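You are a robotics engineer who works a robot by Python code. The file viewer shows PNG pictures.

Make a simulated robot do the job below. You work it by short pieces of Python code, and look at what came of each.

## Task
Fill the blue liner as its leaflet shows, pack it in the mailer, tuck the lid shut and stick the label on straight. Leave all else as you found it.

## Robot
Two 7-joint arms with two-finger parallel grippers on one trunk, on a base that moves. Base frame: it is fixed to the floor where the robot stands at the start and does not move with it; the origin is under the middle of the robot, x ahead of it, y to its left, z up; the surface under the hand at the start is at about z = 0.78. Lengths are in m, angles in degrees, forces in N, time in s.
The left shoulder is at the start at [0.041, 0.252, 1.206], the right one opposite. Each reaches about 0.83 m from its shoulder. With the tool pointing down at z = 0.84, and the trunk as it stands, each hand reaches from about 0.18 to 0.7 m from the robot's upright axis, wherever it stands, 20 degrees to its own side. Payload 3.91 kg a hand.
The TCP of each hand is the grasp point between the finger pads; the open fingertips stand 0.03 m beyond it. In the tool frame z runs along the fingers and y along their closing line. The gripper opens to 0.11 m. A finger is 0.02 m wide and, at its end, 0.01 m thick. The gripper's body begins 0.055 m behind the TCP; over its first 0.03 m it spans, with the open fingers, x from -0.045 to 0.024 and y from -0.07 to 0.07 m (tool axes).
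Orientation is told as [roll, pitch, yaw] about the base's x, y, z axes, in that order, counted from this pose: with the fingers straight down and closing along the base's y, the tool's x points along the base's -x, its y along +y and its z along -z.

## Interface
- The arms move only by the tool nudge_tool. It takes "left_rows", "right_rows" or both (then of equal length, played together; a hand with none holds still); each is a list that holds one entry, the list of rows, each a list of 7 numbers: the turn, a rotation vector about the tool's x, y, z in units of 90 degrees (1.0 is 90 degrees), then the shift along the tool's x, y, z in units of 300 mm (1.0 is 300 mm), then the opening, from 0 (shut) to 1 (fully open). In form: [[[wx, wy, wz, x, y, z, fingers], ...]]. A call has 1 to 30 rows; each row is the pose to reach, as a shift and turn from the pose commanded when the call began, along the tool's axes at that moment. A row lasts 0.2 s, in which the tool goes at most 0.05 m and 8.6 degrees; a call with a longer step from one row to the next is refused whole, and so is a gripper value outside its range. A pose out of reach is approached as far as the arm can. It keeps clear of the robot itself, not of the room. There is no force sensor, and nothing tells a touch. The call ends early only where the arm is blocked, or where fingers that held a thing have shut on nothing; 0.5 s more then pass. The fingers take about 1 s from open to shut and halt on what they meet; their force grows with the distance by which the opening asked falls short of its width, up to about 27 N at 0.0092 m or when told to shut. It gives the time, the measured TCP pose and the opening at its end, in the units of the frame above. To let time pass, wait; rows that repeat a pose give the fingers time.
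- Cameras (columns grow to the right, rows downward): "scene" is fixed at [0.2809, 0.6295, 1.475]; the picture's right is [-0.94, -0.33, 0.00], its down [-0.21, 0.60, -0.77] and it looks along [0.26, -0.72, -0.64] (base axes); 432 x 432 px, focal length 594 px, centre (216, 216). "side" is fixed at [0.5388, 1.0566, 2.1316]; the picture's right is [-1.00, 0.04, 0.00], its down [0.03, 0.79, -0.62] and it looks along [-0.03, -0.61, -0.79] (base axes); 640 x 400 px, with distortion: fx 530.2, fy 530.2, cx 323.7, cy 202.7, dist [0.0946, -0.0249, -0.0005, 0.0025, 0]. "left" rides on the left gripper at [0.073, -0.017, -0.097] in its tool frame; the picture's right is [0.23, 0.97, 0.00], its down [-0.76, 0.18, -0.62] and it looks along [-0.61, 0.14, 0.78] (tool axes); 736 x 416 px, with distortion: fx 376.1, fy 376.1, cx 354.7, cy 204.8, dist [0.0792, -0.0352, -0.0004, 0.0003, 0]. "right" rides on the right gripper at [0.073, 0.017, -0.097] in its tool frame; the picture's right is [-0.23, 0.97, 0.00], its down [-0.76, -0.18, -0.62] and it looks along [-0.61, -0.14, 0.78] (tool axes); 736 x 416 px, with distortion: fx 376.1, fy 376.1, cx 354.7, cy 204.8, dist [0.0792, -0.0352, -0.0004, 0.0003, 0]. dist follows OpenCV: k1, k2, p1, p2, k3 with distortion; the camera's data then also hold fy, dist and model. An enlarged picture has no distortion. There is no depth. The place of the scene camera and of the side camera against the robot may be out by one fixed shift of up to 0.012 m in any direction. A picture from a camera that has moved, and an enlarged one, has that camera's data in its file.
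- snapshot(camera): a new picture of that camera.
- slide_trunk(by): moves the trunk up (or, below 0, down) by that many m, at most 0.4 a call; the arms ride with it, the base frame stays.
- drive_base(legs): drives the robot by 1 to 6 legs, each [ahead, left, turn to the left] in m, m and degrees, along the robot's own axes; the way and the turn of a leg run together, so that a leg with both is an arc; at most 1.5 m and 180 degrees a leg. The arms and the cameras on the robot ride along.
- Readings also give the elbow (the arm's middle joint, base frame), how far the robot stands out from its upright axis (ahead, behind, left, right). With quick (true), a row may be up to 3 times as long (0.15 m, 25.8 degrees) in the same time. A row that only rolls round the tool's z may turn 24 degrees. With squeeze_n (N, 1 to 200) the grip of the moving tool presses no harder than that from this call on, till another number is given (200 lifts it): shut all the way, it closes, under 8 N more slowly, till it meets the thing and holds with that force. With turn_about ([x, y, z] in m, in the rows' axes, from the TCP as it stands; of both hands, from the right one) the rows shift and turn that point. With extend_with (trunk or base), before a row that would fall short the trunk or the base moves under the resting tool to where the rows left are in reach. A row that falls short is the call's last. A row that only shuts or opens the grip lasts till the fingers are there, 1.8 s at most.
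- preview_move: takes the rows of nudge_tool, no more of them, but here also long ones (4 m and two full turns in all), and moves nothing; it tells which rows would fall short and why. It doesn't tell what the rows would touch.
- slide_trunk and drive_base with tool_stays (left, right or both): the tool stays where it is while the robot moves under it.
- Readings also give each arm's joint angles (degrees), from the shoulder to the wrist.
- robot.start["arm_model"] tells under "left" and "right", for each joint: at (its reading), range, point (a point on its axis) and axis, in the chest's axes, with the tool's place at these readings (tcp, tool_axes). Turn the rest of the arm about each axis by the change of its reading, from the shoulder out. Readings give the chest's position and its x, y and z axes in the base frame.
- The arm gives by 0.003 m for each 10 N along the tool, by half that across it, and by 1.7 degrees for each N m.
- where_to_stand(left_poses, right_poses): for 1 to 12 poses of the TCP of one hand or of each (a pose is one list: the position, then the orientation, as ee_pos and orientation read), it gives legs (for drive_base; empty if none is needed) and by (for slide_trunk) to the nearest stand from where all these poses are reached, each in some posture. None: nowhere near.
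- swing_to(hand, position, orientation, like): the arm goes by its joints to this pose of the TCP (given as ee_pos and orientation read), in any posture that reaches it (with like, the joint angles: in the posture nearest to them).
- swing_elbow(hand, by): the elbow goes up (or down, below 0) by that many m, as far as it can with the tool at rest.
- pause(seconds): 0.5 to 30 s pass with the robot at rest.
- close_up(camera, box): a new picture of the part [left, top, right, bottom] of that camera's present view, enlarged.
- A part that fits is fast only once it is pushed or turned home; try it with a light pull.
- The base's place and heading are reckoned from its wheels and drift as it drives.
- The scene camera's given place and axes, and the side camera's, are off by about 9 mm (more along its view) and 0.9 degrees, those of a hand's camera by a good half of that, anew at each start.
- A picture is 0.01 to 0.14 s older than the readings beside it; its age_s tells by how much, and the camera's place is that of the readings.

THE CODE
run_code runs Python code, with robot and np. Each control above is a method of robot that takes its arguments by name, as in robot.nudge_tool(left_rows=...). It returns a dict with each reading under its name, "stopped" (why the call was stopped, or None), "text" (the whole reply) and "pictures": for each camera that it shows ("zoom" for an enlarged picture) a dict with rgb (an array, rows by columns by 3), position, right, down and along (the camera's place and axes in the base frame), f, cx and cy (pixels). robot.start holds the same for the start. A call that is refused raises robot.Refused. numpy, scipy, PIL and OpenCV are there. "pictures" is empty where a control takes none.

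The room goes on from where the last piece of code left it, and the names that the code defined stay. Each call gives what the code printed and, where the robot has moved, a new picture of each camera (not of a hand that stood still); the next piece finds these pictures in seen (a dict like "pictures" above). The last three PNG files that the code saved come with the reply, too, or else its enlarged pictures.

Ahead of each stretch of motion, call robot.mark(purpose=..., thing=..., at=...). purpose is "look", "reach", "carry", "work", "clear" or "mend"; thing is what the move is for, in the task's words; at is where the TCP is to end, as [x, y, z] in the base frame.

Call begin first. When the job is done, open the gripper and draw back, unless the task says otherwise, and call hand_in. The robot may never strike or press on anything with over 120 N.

Request:
begin()

```text
The code runs in /workdir/runs/start0.
t: 0.0
left_ee_pos: [0.4521, 0.3899, 0.9716]
left_orientation: [0.0, 0.1, 0.1]
left_grip_width: 0.1097
left_joint angles: [72.0, 64.2, -51.4, 105.2, 76.6, -98.5, 34.8]
left_elbow: [0.1862, 0.5407, 1.1224]
right_ee_pos: [0.4824, 0.0321, 0.9709]
right_orientation: [-0.1, 0.1, 0.1]
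right_grip_width: 0.1101
right_joint angles: [88.0, 3.4, -69.8, 81.0, -114.1, 104.1, -109.1]
right_elbow: [0.3574, -0.2447, 1.0968]
trunk travel left (down, up): [-0.462, 0.052]
robot x, y, heading: [-0.0006, 0.0015, 0.1]
stands out: [0.529, 0.28, 0.618, 0.318]
chest position: [0.0226, -0.0002, 1.2128]
chest axes: [[0.9477, 0.0, -0.3193], [0.0, 1.0, 0.0], [0.3193, 0.0, 0.9477]]
at 0 s; pictures: scene, right, left, side
```

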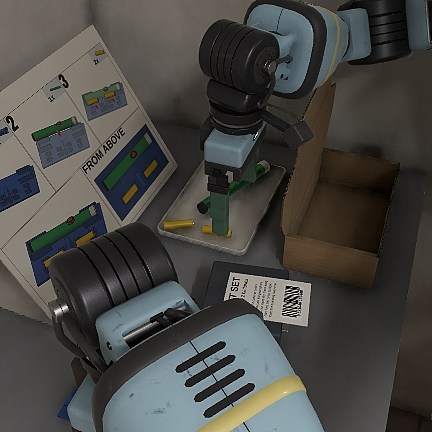

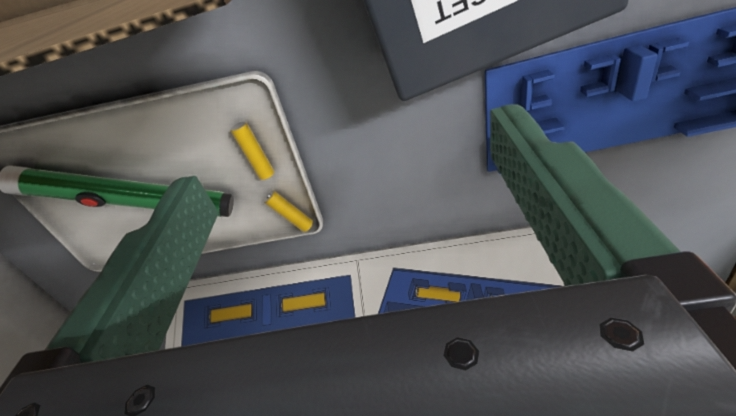

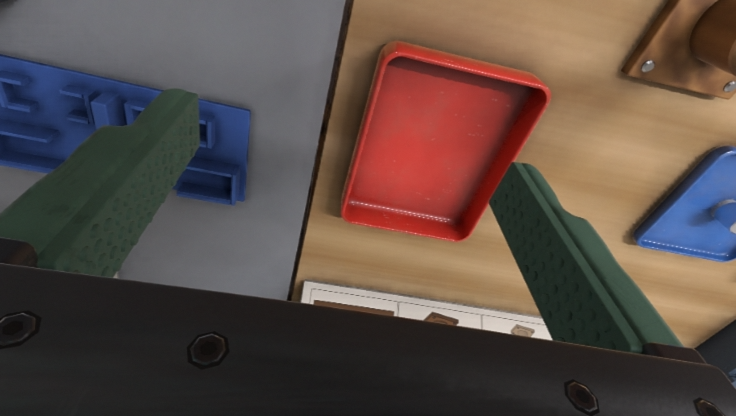

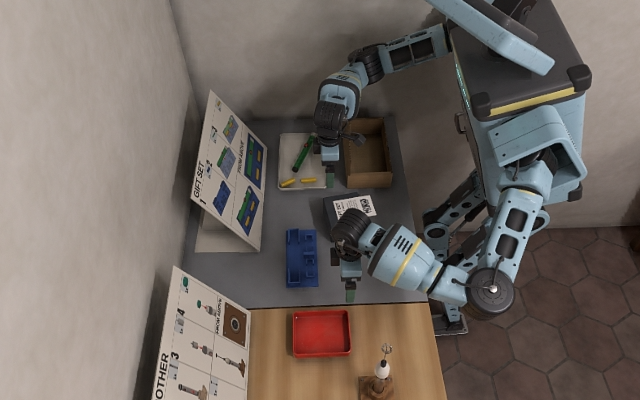

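```python
from PIL import Image
import cv2
def save(p,name):
    Image.fromarray(p['rgb'] if isinstance(p,dict) else p).save(name)
def cu(cam,box,name):
    r=robot.close_up(camera=cam,box=box)
    p=r['pictures']['zoom']
    save(p,name)
    return p
p1=cu('scene',[0,20,190,210],'a.png')
p2=cu('scene',[0,130,190,320],'b.png')
p3=cu('side',[180,80,290,260],'c.png')
print({k:(v if k!='rgb' else v.shape) for k,v in p1.items()})
print(robot.start.keys())
print(robot.start['arm_model'])
```

```text
{'position': array([0.2809, 0.6295, 1.475 ]), 'right': array([-0.9425, -0.3341,  0.    ]), 'down': array([-0.2144,  0.6047, -0.7671]), 'along': array([ 0.2563, -0.723 , -0.6415]), 'f': 1349.3, 'cx': 491.1, 'cy': 445.6, 'age_s': 0.08, 'rgb': (432, 432, 3)}
dict_keys(['stopped', 'text', 't', 'left_ee_pos', 'left_orientation', 'left_grip_width', 'left_joint angles', 'left_elbow', 'right_ee_pos', 'right_orientation', 'right_grip_width', 'right_joint angles', 'right_elbow', 'trunk travel left (down, up)', 'robot x, y, heading', 'stands out', 'chest position', 'chest axes', 'pictures', 'arm_model'])
{'left': {'at': [72.05, 64.18, -51.35, 105.24, 76.64, -98.51, 34.84], 'range': [[-66.0, 170.0], [-23.0, 147.0], [-147.0, 147.0], [2.0, 144.0], [-164.0, 164.0], [-115.0, 115.0], [-172.0, 172.0]], 'point': [[0.02, 0.182, 0.0], [0.02, 0.252, 0.0], [0.0614, 0.3419, -0.0134], [0.1837, 0.5414, -0.0334], [0.2735, 0.5092, 0.005], [0.4244, 0.3913, 0.0884], [0.4419, 0.3913, 0.0363]], 'axis': [[0.0, -1.0, 0.0], [0.3083, 0.0, 0.9513], [-0.4143, -0.9002, 0.1343], [0.294, -0.272, -0.9163], [-0.7222, 0.5647, -0.3994], [-0.5412, -0.8209, -0.1821], [-0.3191, 0.0002, 0.9477]], 'slides': [False, False, False, False, False, False, False], 'tcp': [0.485, 0.3912, -0.0916], 'tool_axes': [[-0.9477, -0.0003, -0.3191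], [-0.0002, 1.0, -0.0003], [0.3191, -0.0002, -0.9477]]}, 'right': {'at': [87.95, 3.45, -69.8, 81.03, -114.09, 104.14, -109.12], 'range': [[-66.0, 170.0], [-23.0, 147.0], [-147.0, 147.0], [2.0, 144.0], [-164.0, 164.0], [-115.0, 115.0], [-172.0, 172.0]], 'point': [[0.02, -0.182, 0.0], [0.02, -0.252, 0.0], [0.1196, -0.258, -0.0036], [0.3541, -0.2439, -0.0016], [0.4052, -0.16, 0.0285], [0.4519, 0.0313, 0.0982], [0.4695, 0.0313, 0.0461]], 'axis': [[0.0, -1.0, 0.0], [-0.0357, 0.0, -0.9994], [0.9976, -0.0601, -0.0357], [0.0128, -0.3447, 0.9386], [0.2234, 0.9159, 0.3334], [-0.895, 0.3282, -0.3021], [0.3198, 0.0001, -0.9475]], 'slides': [False, False, False, False, False, False, False], 'tcp': [0.5127, 0.0313, -0.0818], 'tool_axes': [[-0.9475, 0.0007, -0.3198], [0.0006, 1.0, 0.0003], [0.3198, 0.0001, -0.9475]]}}
at 0 s; pictures: a.png, b.png, c.png
```

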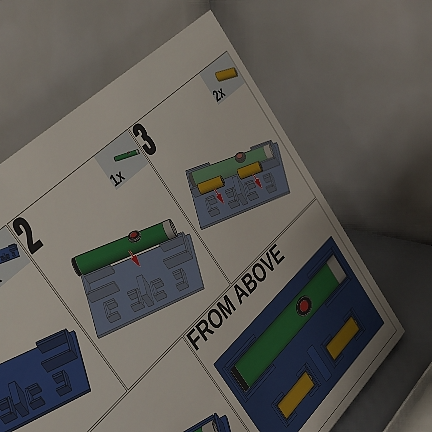

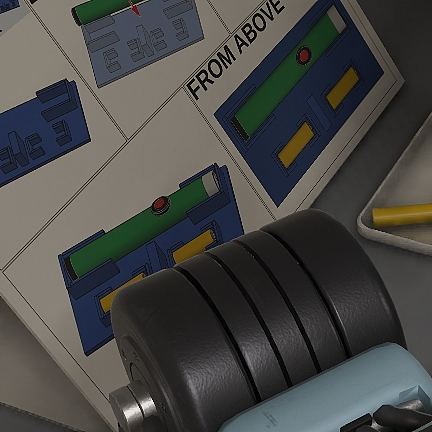

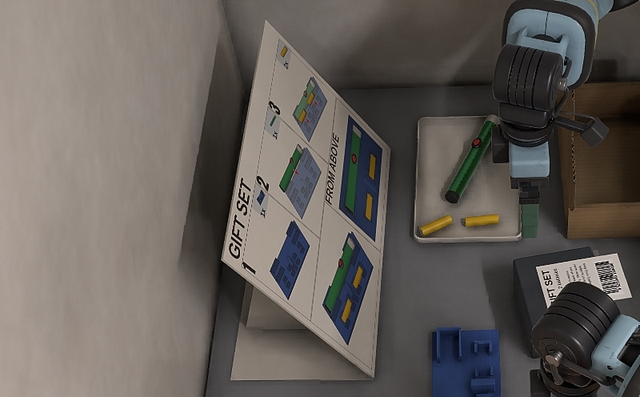

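```python
def up(p,name,s=2):
    im=Image.fromarray(p['rgb']); im=im.resize((im.width*s,im.height*s),Image.LANCZOS); im.save(name)
def cu(cam,box,name,s=2,gain=1.0):
    r=robot.close_up(camera=cam,box=box)
    p=r['pictures']['zoom']
    a=np.clip(255*(p['rgb']/255.)**(1/gain),0,255).astype(np.uint8)
    up({'rgb':a},name,s)
    return p
p1=cu('scene',[85,115,185,215],'a.png',2,1.5)
p2=cu('scene',[65,55,140,130],'b.png',2,1.5)
p3=cu('scene',[20,195,115,290],'c.png',2,1.5)
```

```text
at 0 s; pictures: a.png, b.png, c.png
```

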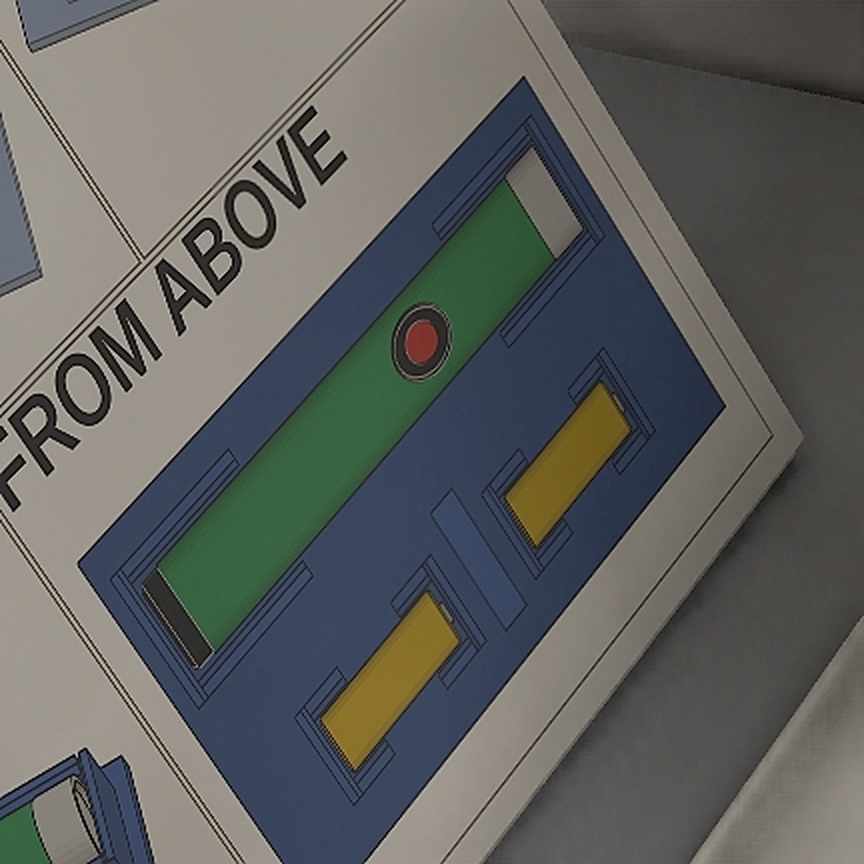

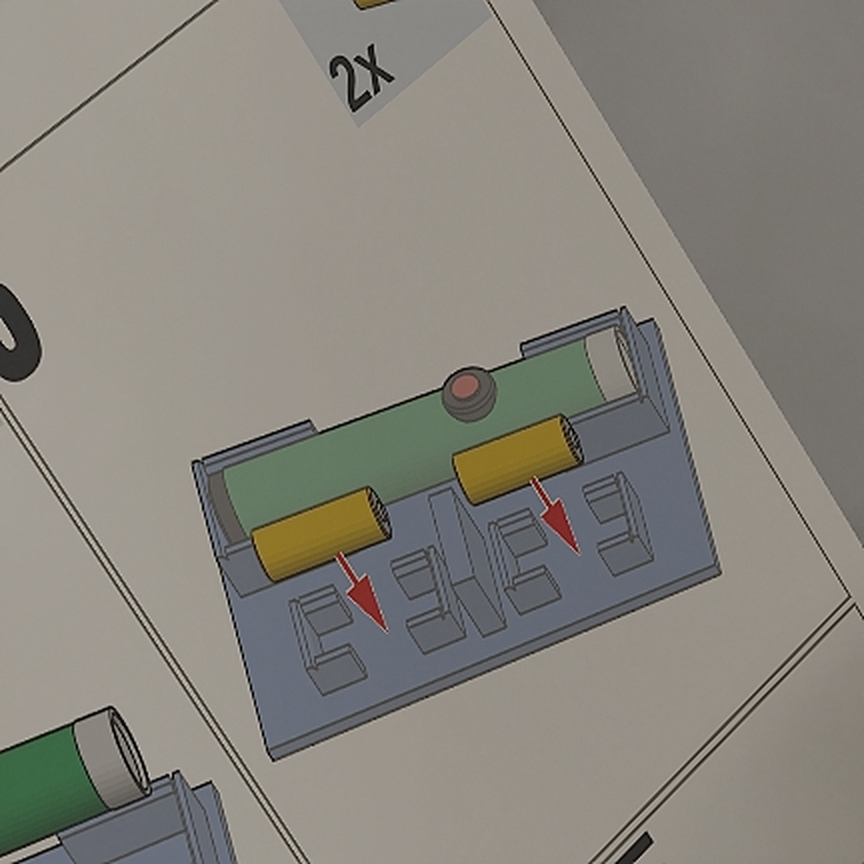

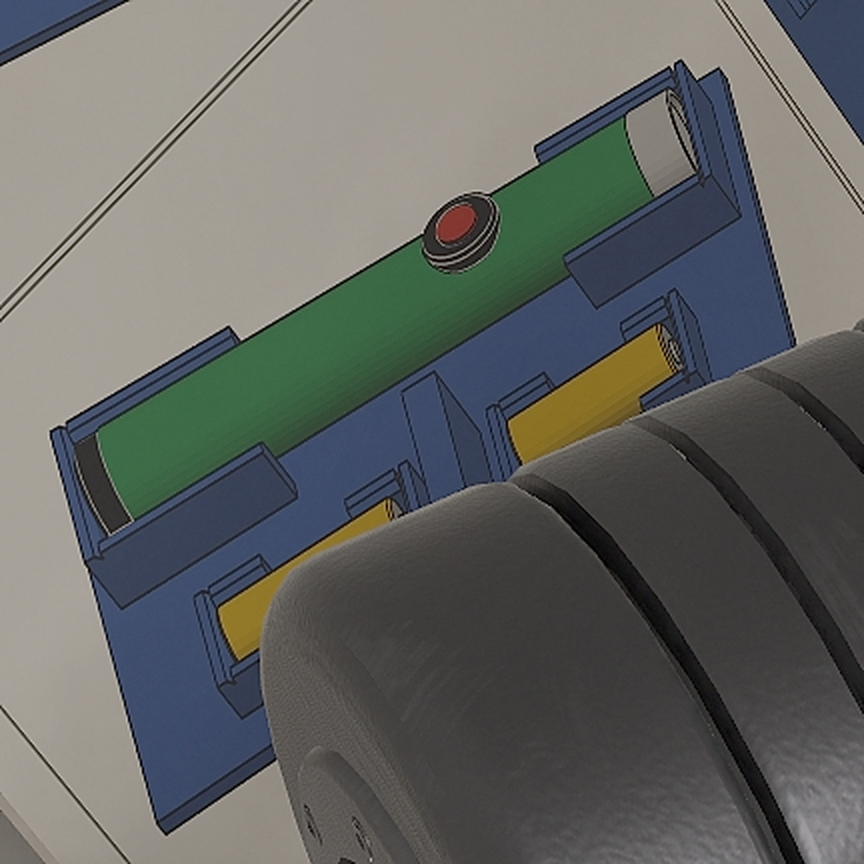

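```python
p1=cu('side',[265,105,405,200],'a.png',2,1.5)
p2=cu('side',[265,210,365,300],'b.png',2,1.5)
p3=cu('scene',[250,75,432,300],'c.png',2,1.5)
```

```text
at 0 s; pictures: a.png, b.png, c.png
```

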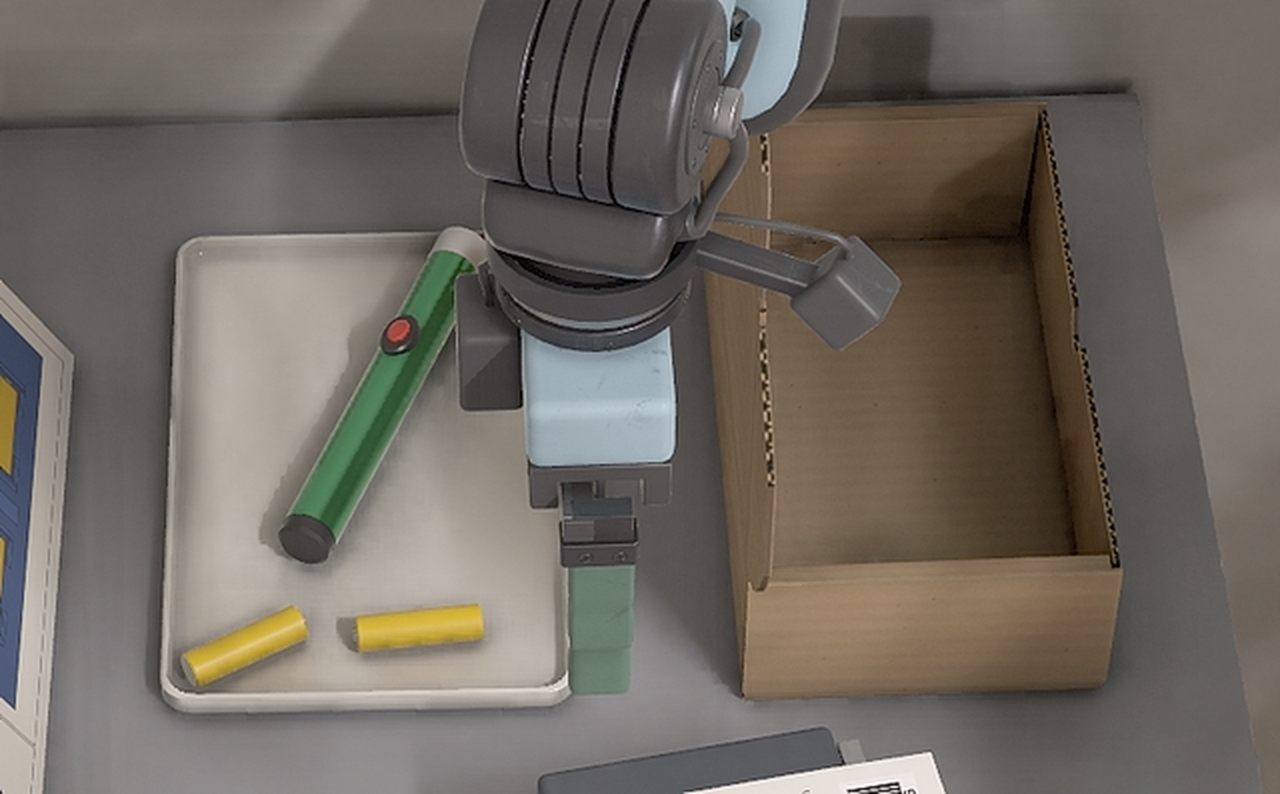

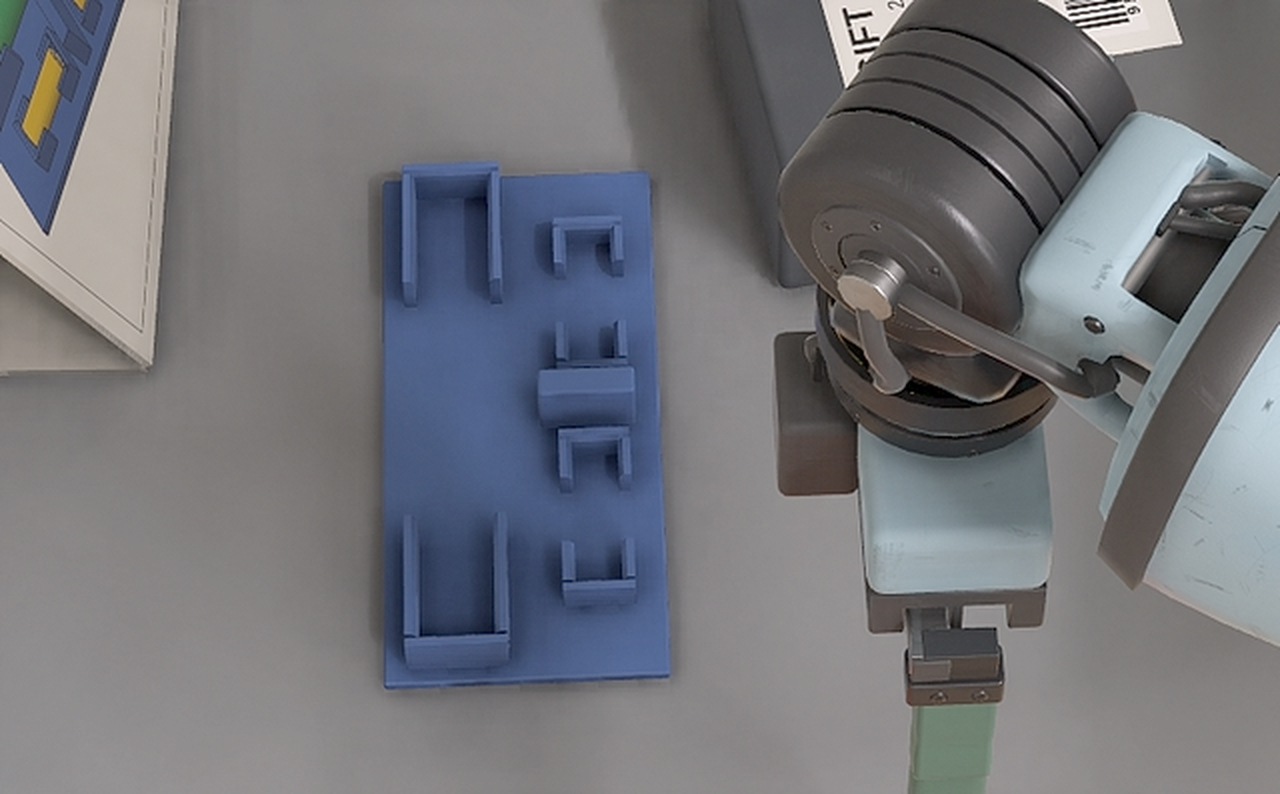

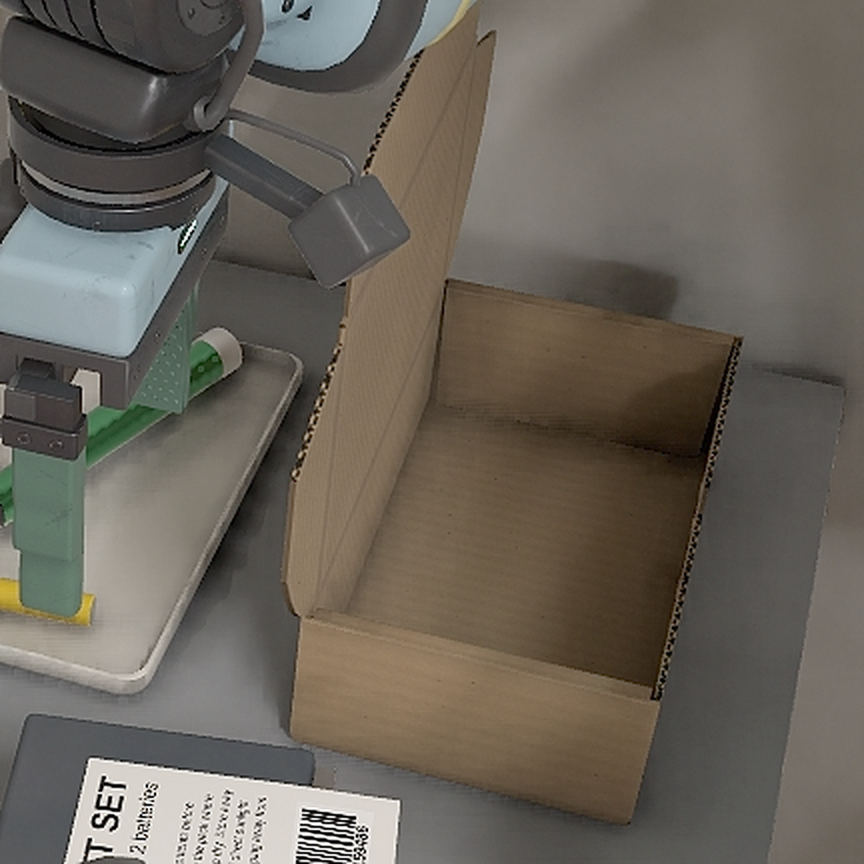

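```python
p1=cu('scene',[200,240,320,360],'a.png',2,1.3)
p2=cu('side',[315,180,395,235],'b.png',2,1.3)
p3=cu('scene',[275,70,355,150],'c.png',2,1.5)
```

```text
at 0 s; pictures: a.png, b.png, c.png
```

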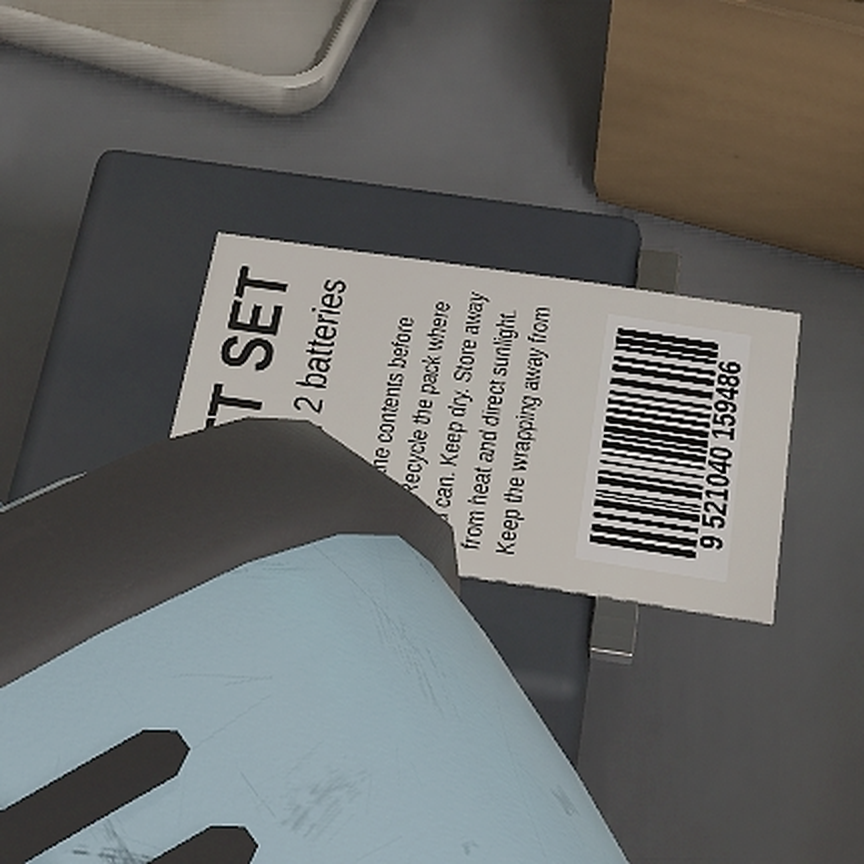

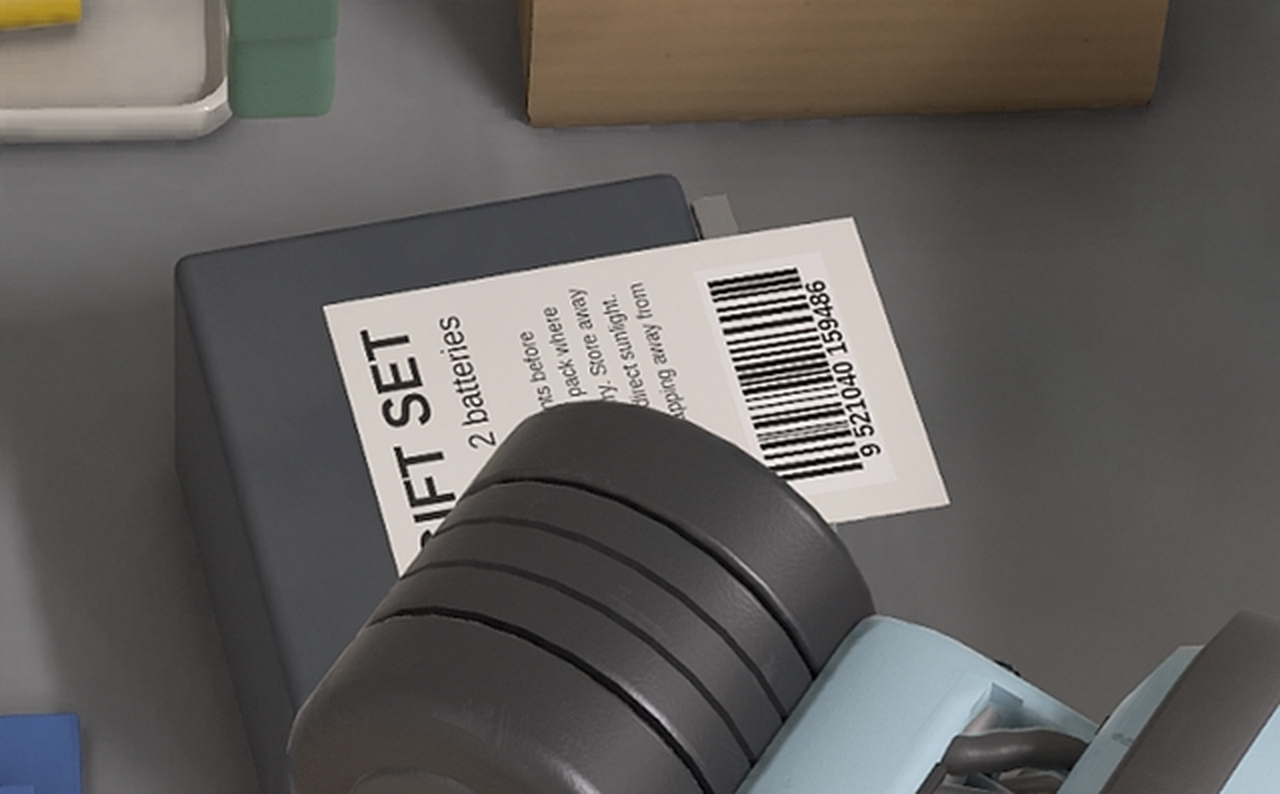

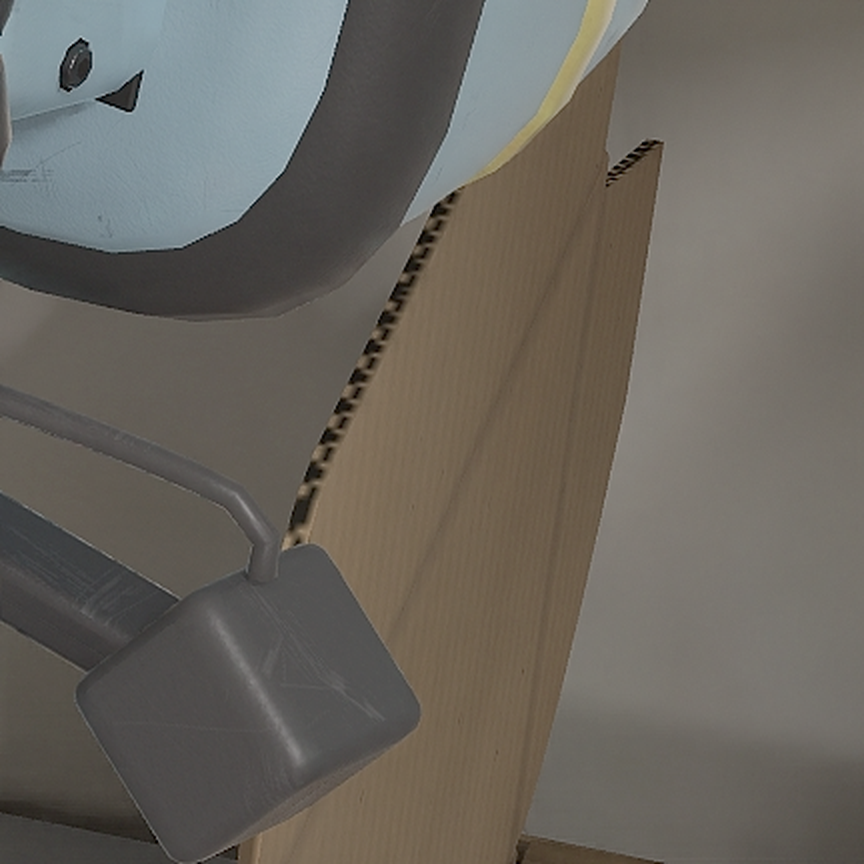

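```python
p1=cu('scene',[270,140,360,250],'a.png',2,1.5)
p2=cu('side',[325,105,405,195],'b.png',2,1.5)
p3=cu('right',[0,0,260,140],'c.png',2,1.3)
for k,v in robot.start['pictures'].items():
    print(k,{a:(b if a!='rgb' else b.shape) for a,b in v.items()})
```

```text
scene {'position': array([0.2809, 0.6295, 1.475 ]), 'right': array([-0.9425, -0.3341,  0.    ]), 'down': array([-0.2144,  0.6047, -0.7671]), 'along': array([ 0.2563, -0.723 , -0.6415]), 'f': 593.5, 'cx': 216.0, 'cy': 216.0, 'age_s': 0.08, 'rgb': (432, 432, 3)}
right {'position': array([0.4089, 0.0485, 1.0687]), 'right': array([ 2.291e-01,  9.734e-01, -8.000e-04]), 'down': array([ 0.7611, -0.1786,  0.6235]), 'along': array([ 0.6068, -0.1434, -0.7817]), 'f': 376.1, 'cx': 354.7, 'cy': 204.8, 'fy': 376.1, 'dist': array([ 0.0792, -0.0352, -0.0004,  0.0003,  0.    ]), 'model': 'radial', 'age_s': 0.042, 'rgb': (416, 736, 3)}
left {'position': array([0.3795, 0.3762, 1.0678]), 'right': array([-2.281e-01,  9.737e-01,  6.000e-04]), 'down': array([0.7618, 0.1781, 0.6229]), 'along': array([ 0.6063,  0.1424, -0.7824]), 'f': 376.1, 'cx': 354.7, 'cy': 204.8, 'fy': 376.1, 'dist': array([ 0.0792, -0.0352, -0.0004,  0.0003,  0.    ]), 'model': 'radial', 'age_s': 0.033, 'rgb': (416, 736, 3)}
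side {'position': array([0.5388, 1.0566, 2.1316]), 'right': array([-0.9992,  0.0412,  0.    ]), 'down': array([ 0.0325,  0.7878, -0.6151]), 'along': array([-0.0253, -0.6146, -0.7884]), 'f': 530.2, 'cx': 323.7, 'cy': 202.7, 'fy': 530.2, 'dist': array([ 0.0946, -0.0249, -0.0005,  0.0025,  0.    ]), 'model': 'radial', 'age_s': 0.109, 'rgb': (400, 640, 3)}
at 0 s; pictures: a.png, b.png, c.png
```

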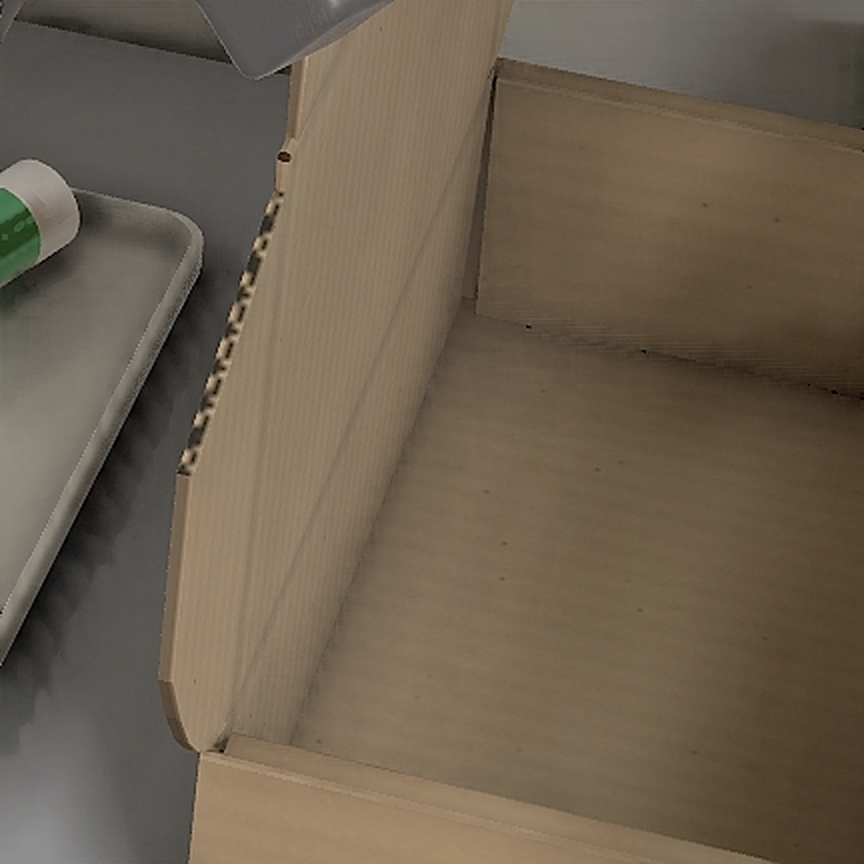

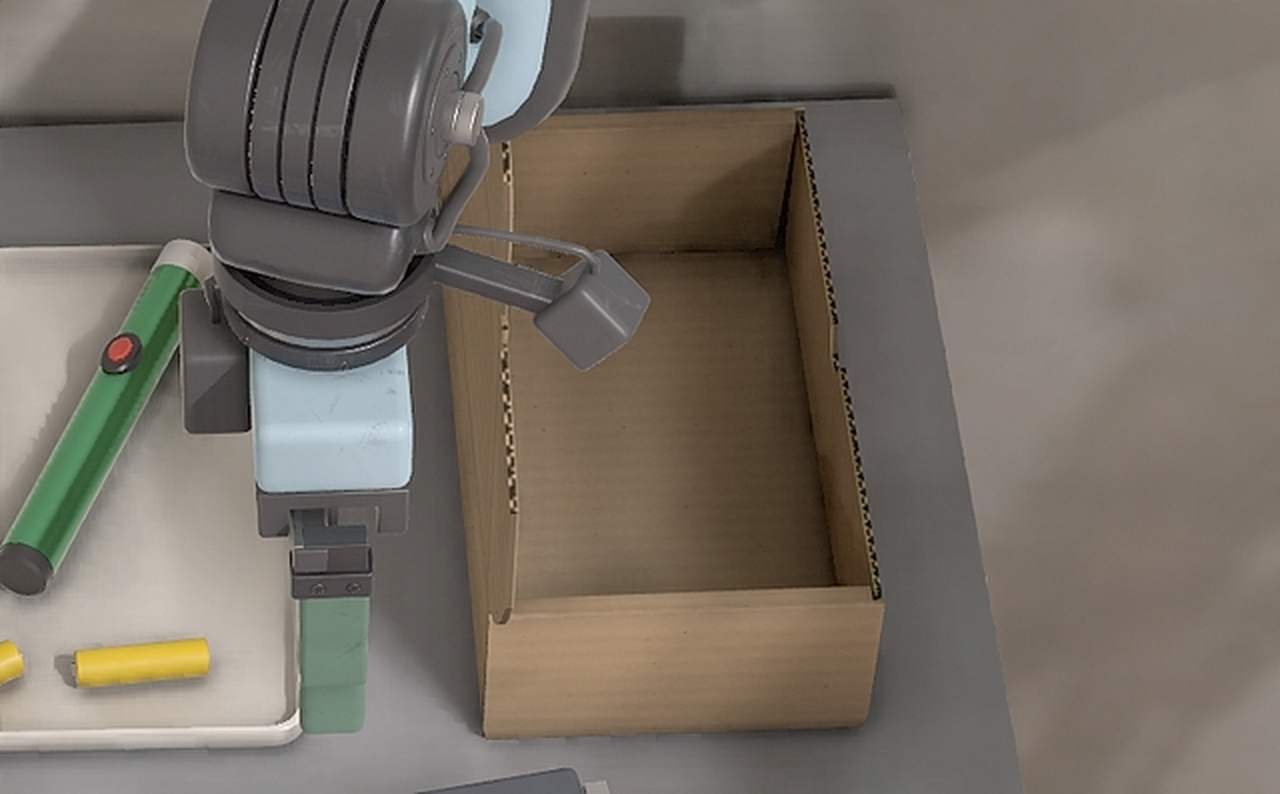

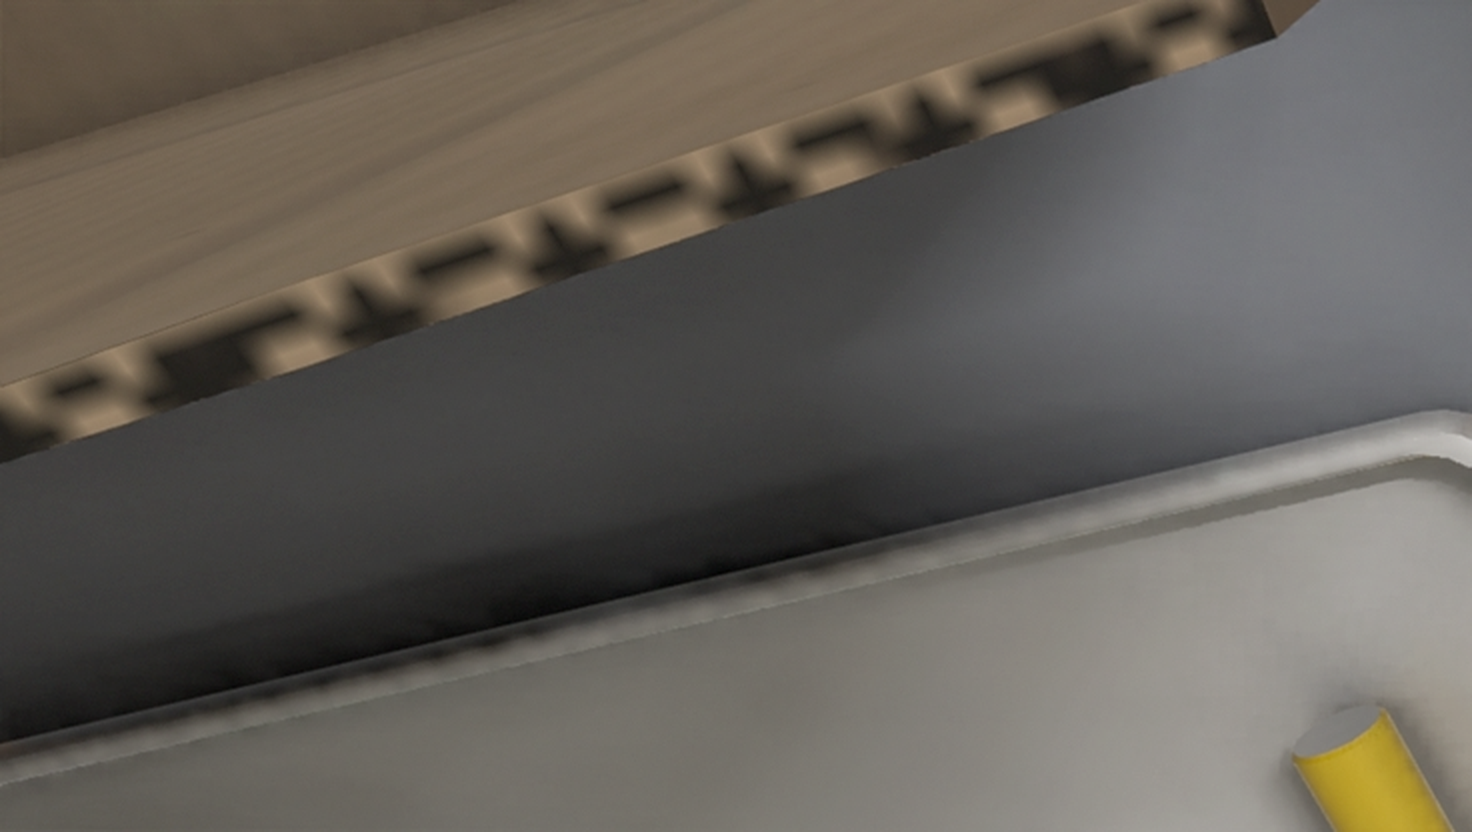

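```python
from scipy.spatial.transform import Rotation as Rot
from scipy.optimize import least_squares
np.set_printoptions(precision=4,suppress=True,linewidth=160)
P={}
state=dict(robot.start)
def cu(cam,box,name,s=2,gain=1.3,key=None):
    r=robot.close_up(camera=cam,box=box)
    p=dict(r['pictures']['zoom']); p['s']=s; p['cam']=cam
    if cam in('left','right'):
        p['tcp']=np.array(state[cam+'_ee_pos']); p['ori']=np.array(state[cam+'_orientation'])
    a=np.clip(255*(p['rgb']/255.)**(1/gain),0,255).astype(np.uint8)
    up({'rgb':a},name,s)
    P[key or name[:-4]]=p
    return p
def ray(p,u,v):
    s=p.get('s',1); u=u/s; v=v/s
    x=(u-p['cx'])/p['f']; y=(v-p['cy'])/p.get('fy',p['f'])
    if 'dist' in p:
        q=cv2.undistortPoints(np.array([[[x,y]]],float),np.eye(3),np.array(p['dist']))[0,0]; x,y=q
    d=p['right']*x+p['down']*y+p['along']
    return np.array(p['position']),d/np.linalg.norm(d)
def onz(p,u,v,z):
    o,d=ray(p,u,v); return o+d*(z-o[2])/d[2]
def proj(p,X):
    X=np.atleast_2d(X)-p['position']
    c=np.stack([X@p['right'],X@p['down'],X@p['along']],1)
    K=np.array([[p['f'],0,p['cx']],[0,p.get('fy',p['f']),p['cy']],[0,0,1]])
    q=cv2.projectPoints(c,np.zeros(3),np.zeros(3),K,np.array(p.get('dist',np.zeros(5)),float))[0][:,0]
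    return q*p.get('s',1)
def tri(obs):
    A=np.zeros((3,3));b=np.zeros(3);R=[]
    for p,u,v in obs:
        o,d=ray(p,u,v);M=np.eye(3)-np.outer(d,d);A+=M;b+=M@o;R.append((o,M))
    X=np.linalg.solve(A,b)
    return X,np.array([np.linalg.norm(M@(X-o)) for o,M in R])
r=robot.snapshot(camera='right'); print(r.keys())
cu('right',[0,60,370,280],'r0_tray.png',2)
cu('right',[470,0,736,180],'r0_liner.png',2)
cu('left',[0,40,280,220],'l0_liner.png',2)
```

```text
dict_keys(['stopped', 'text', 'taken', 'pictures'])
at 0 s; pictures: r0_tray.png, r0_liner.png, l0_liner.png
```

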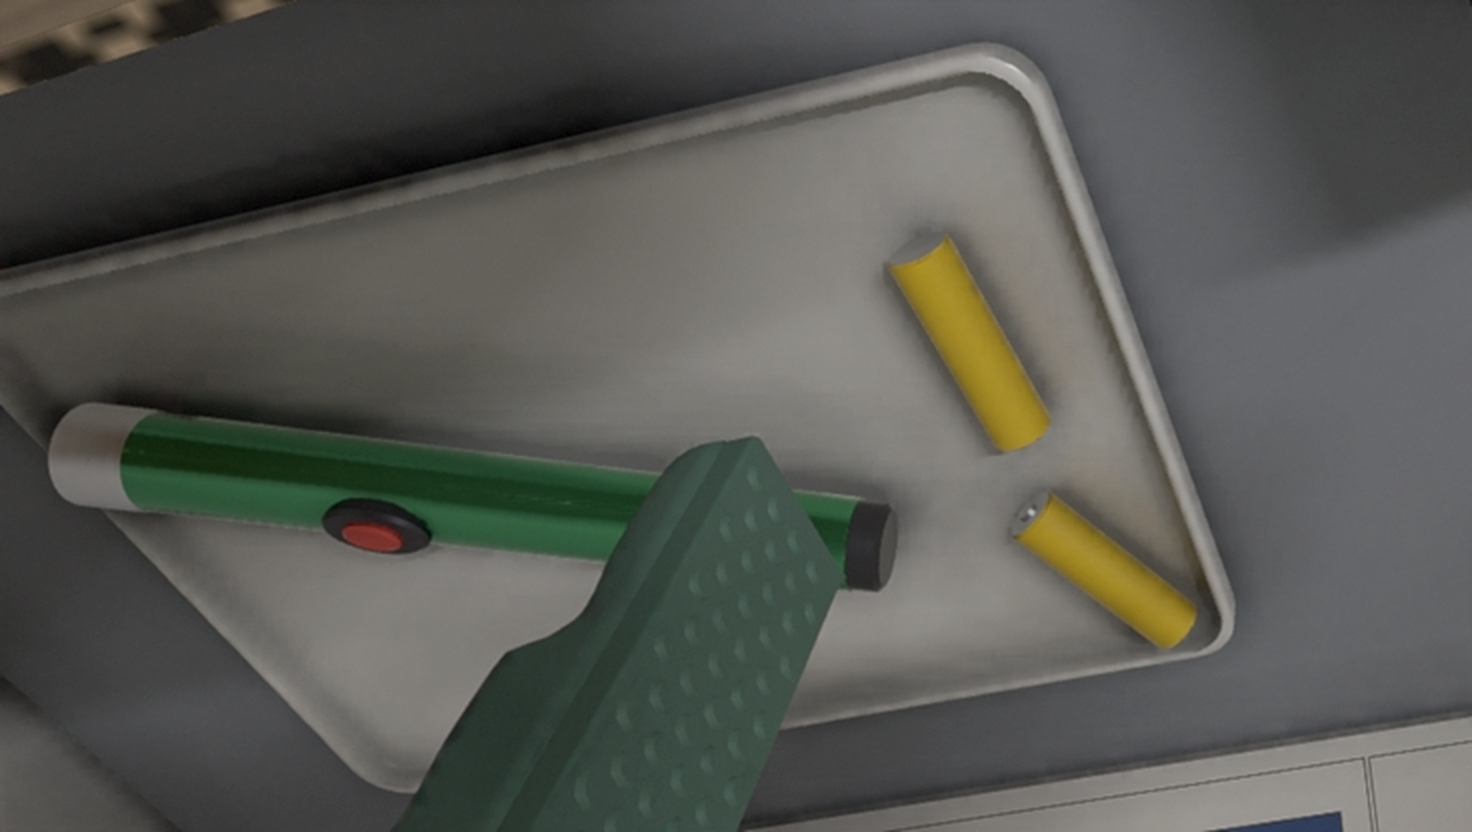

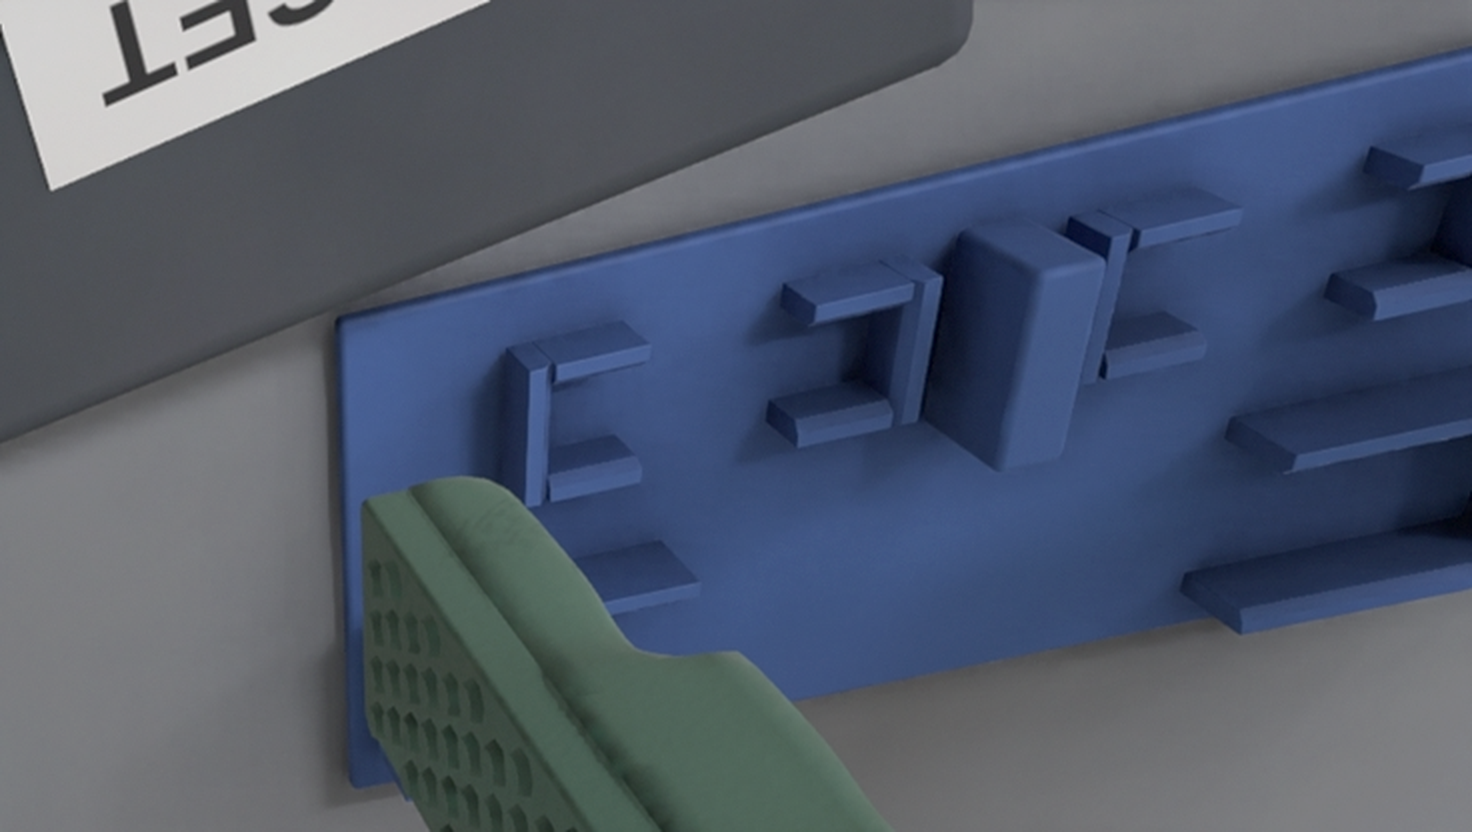

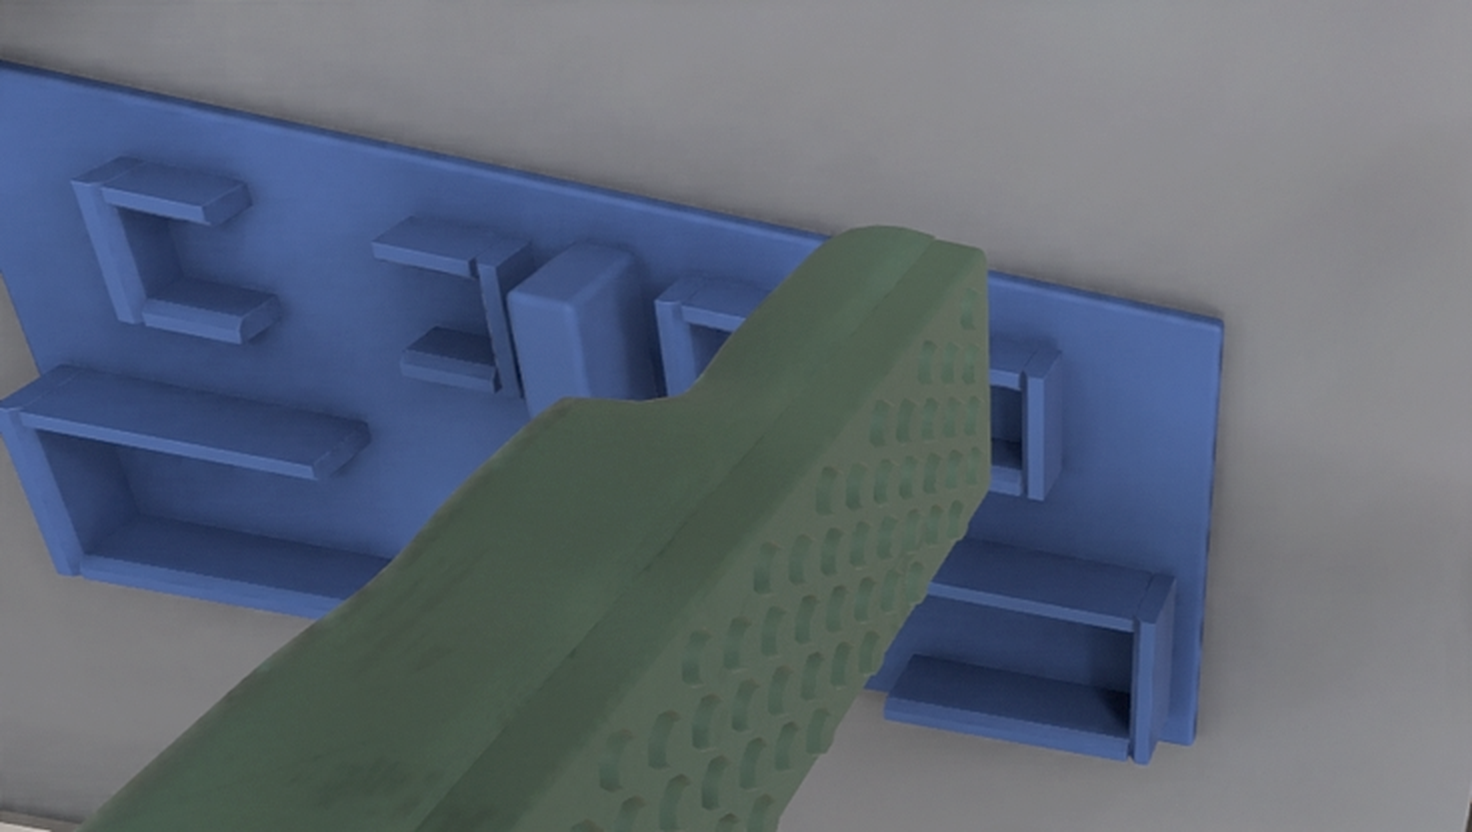

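```python
cu('side',[248,222,355,292],'s0_liner.png',2)
cu('side',[260,125,367,195],'s0_tray.png',2)
cu('scene',[150,140,295,285],'c0_tray.png',2)
```

```text
at 0 s; pictures: s0_liner.png, s0_tray.png, c0_tray.png
```

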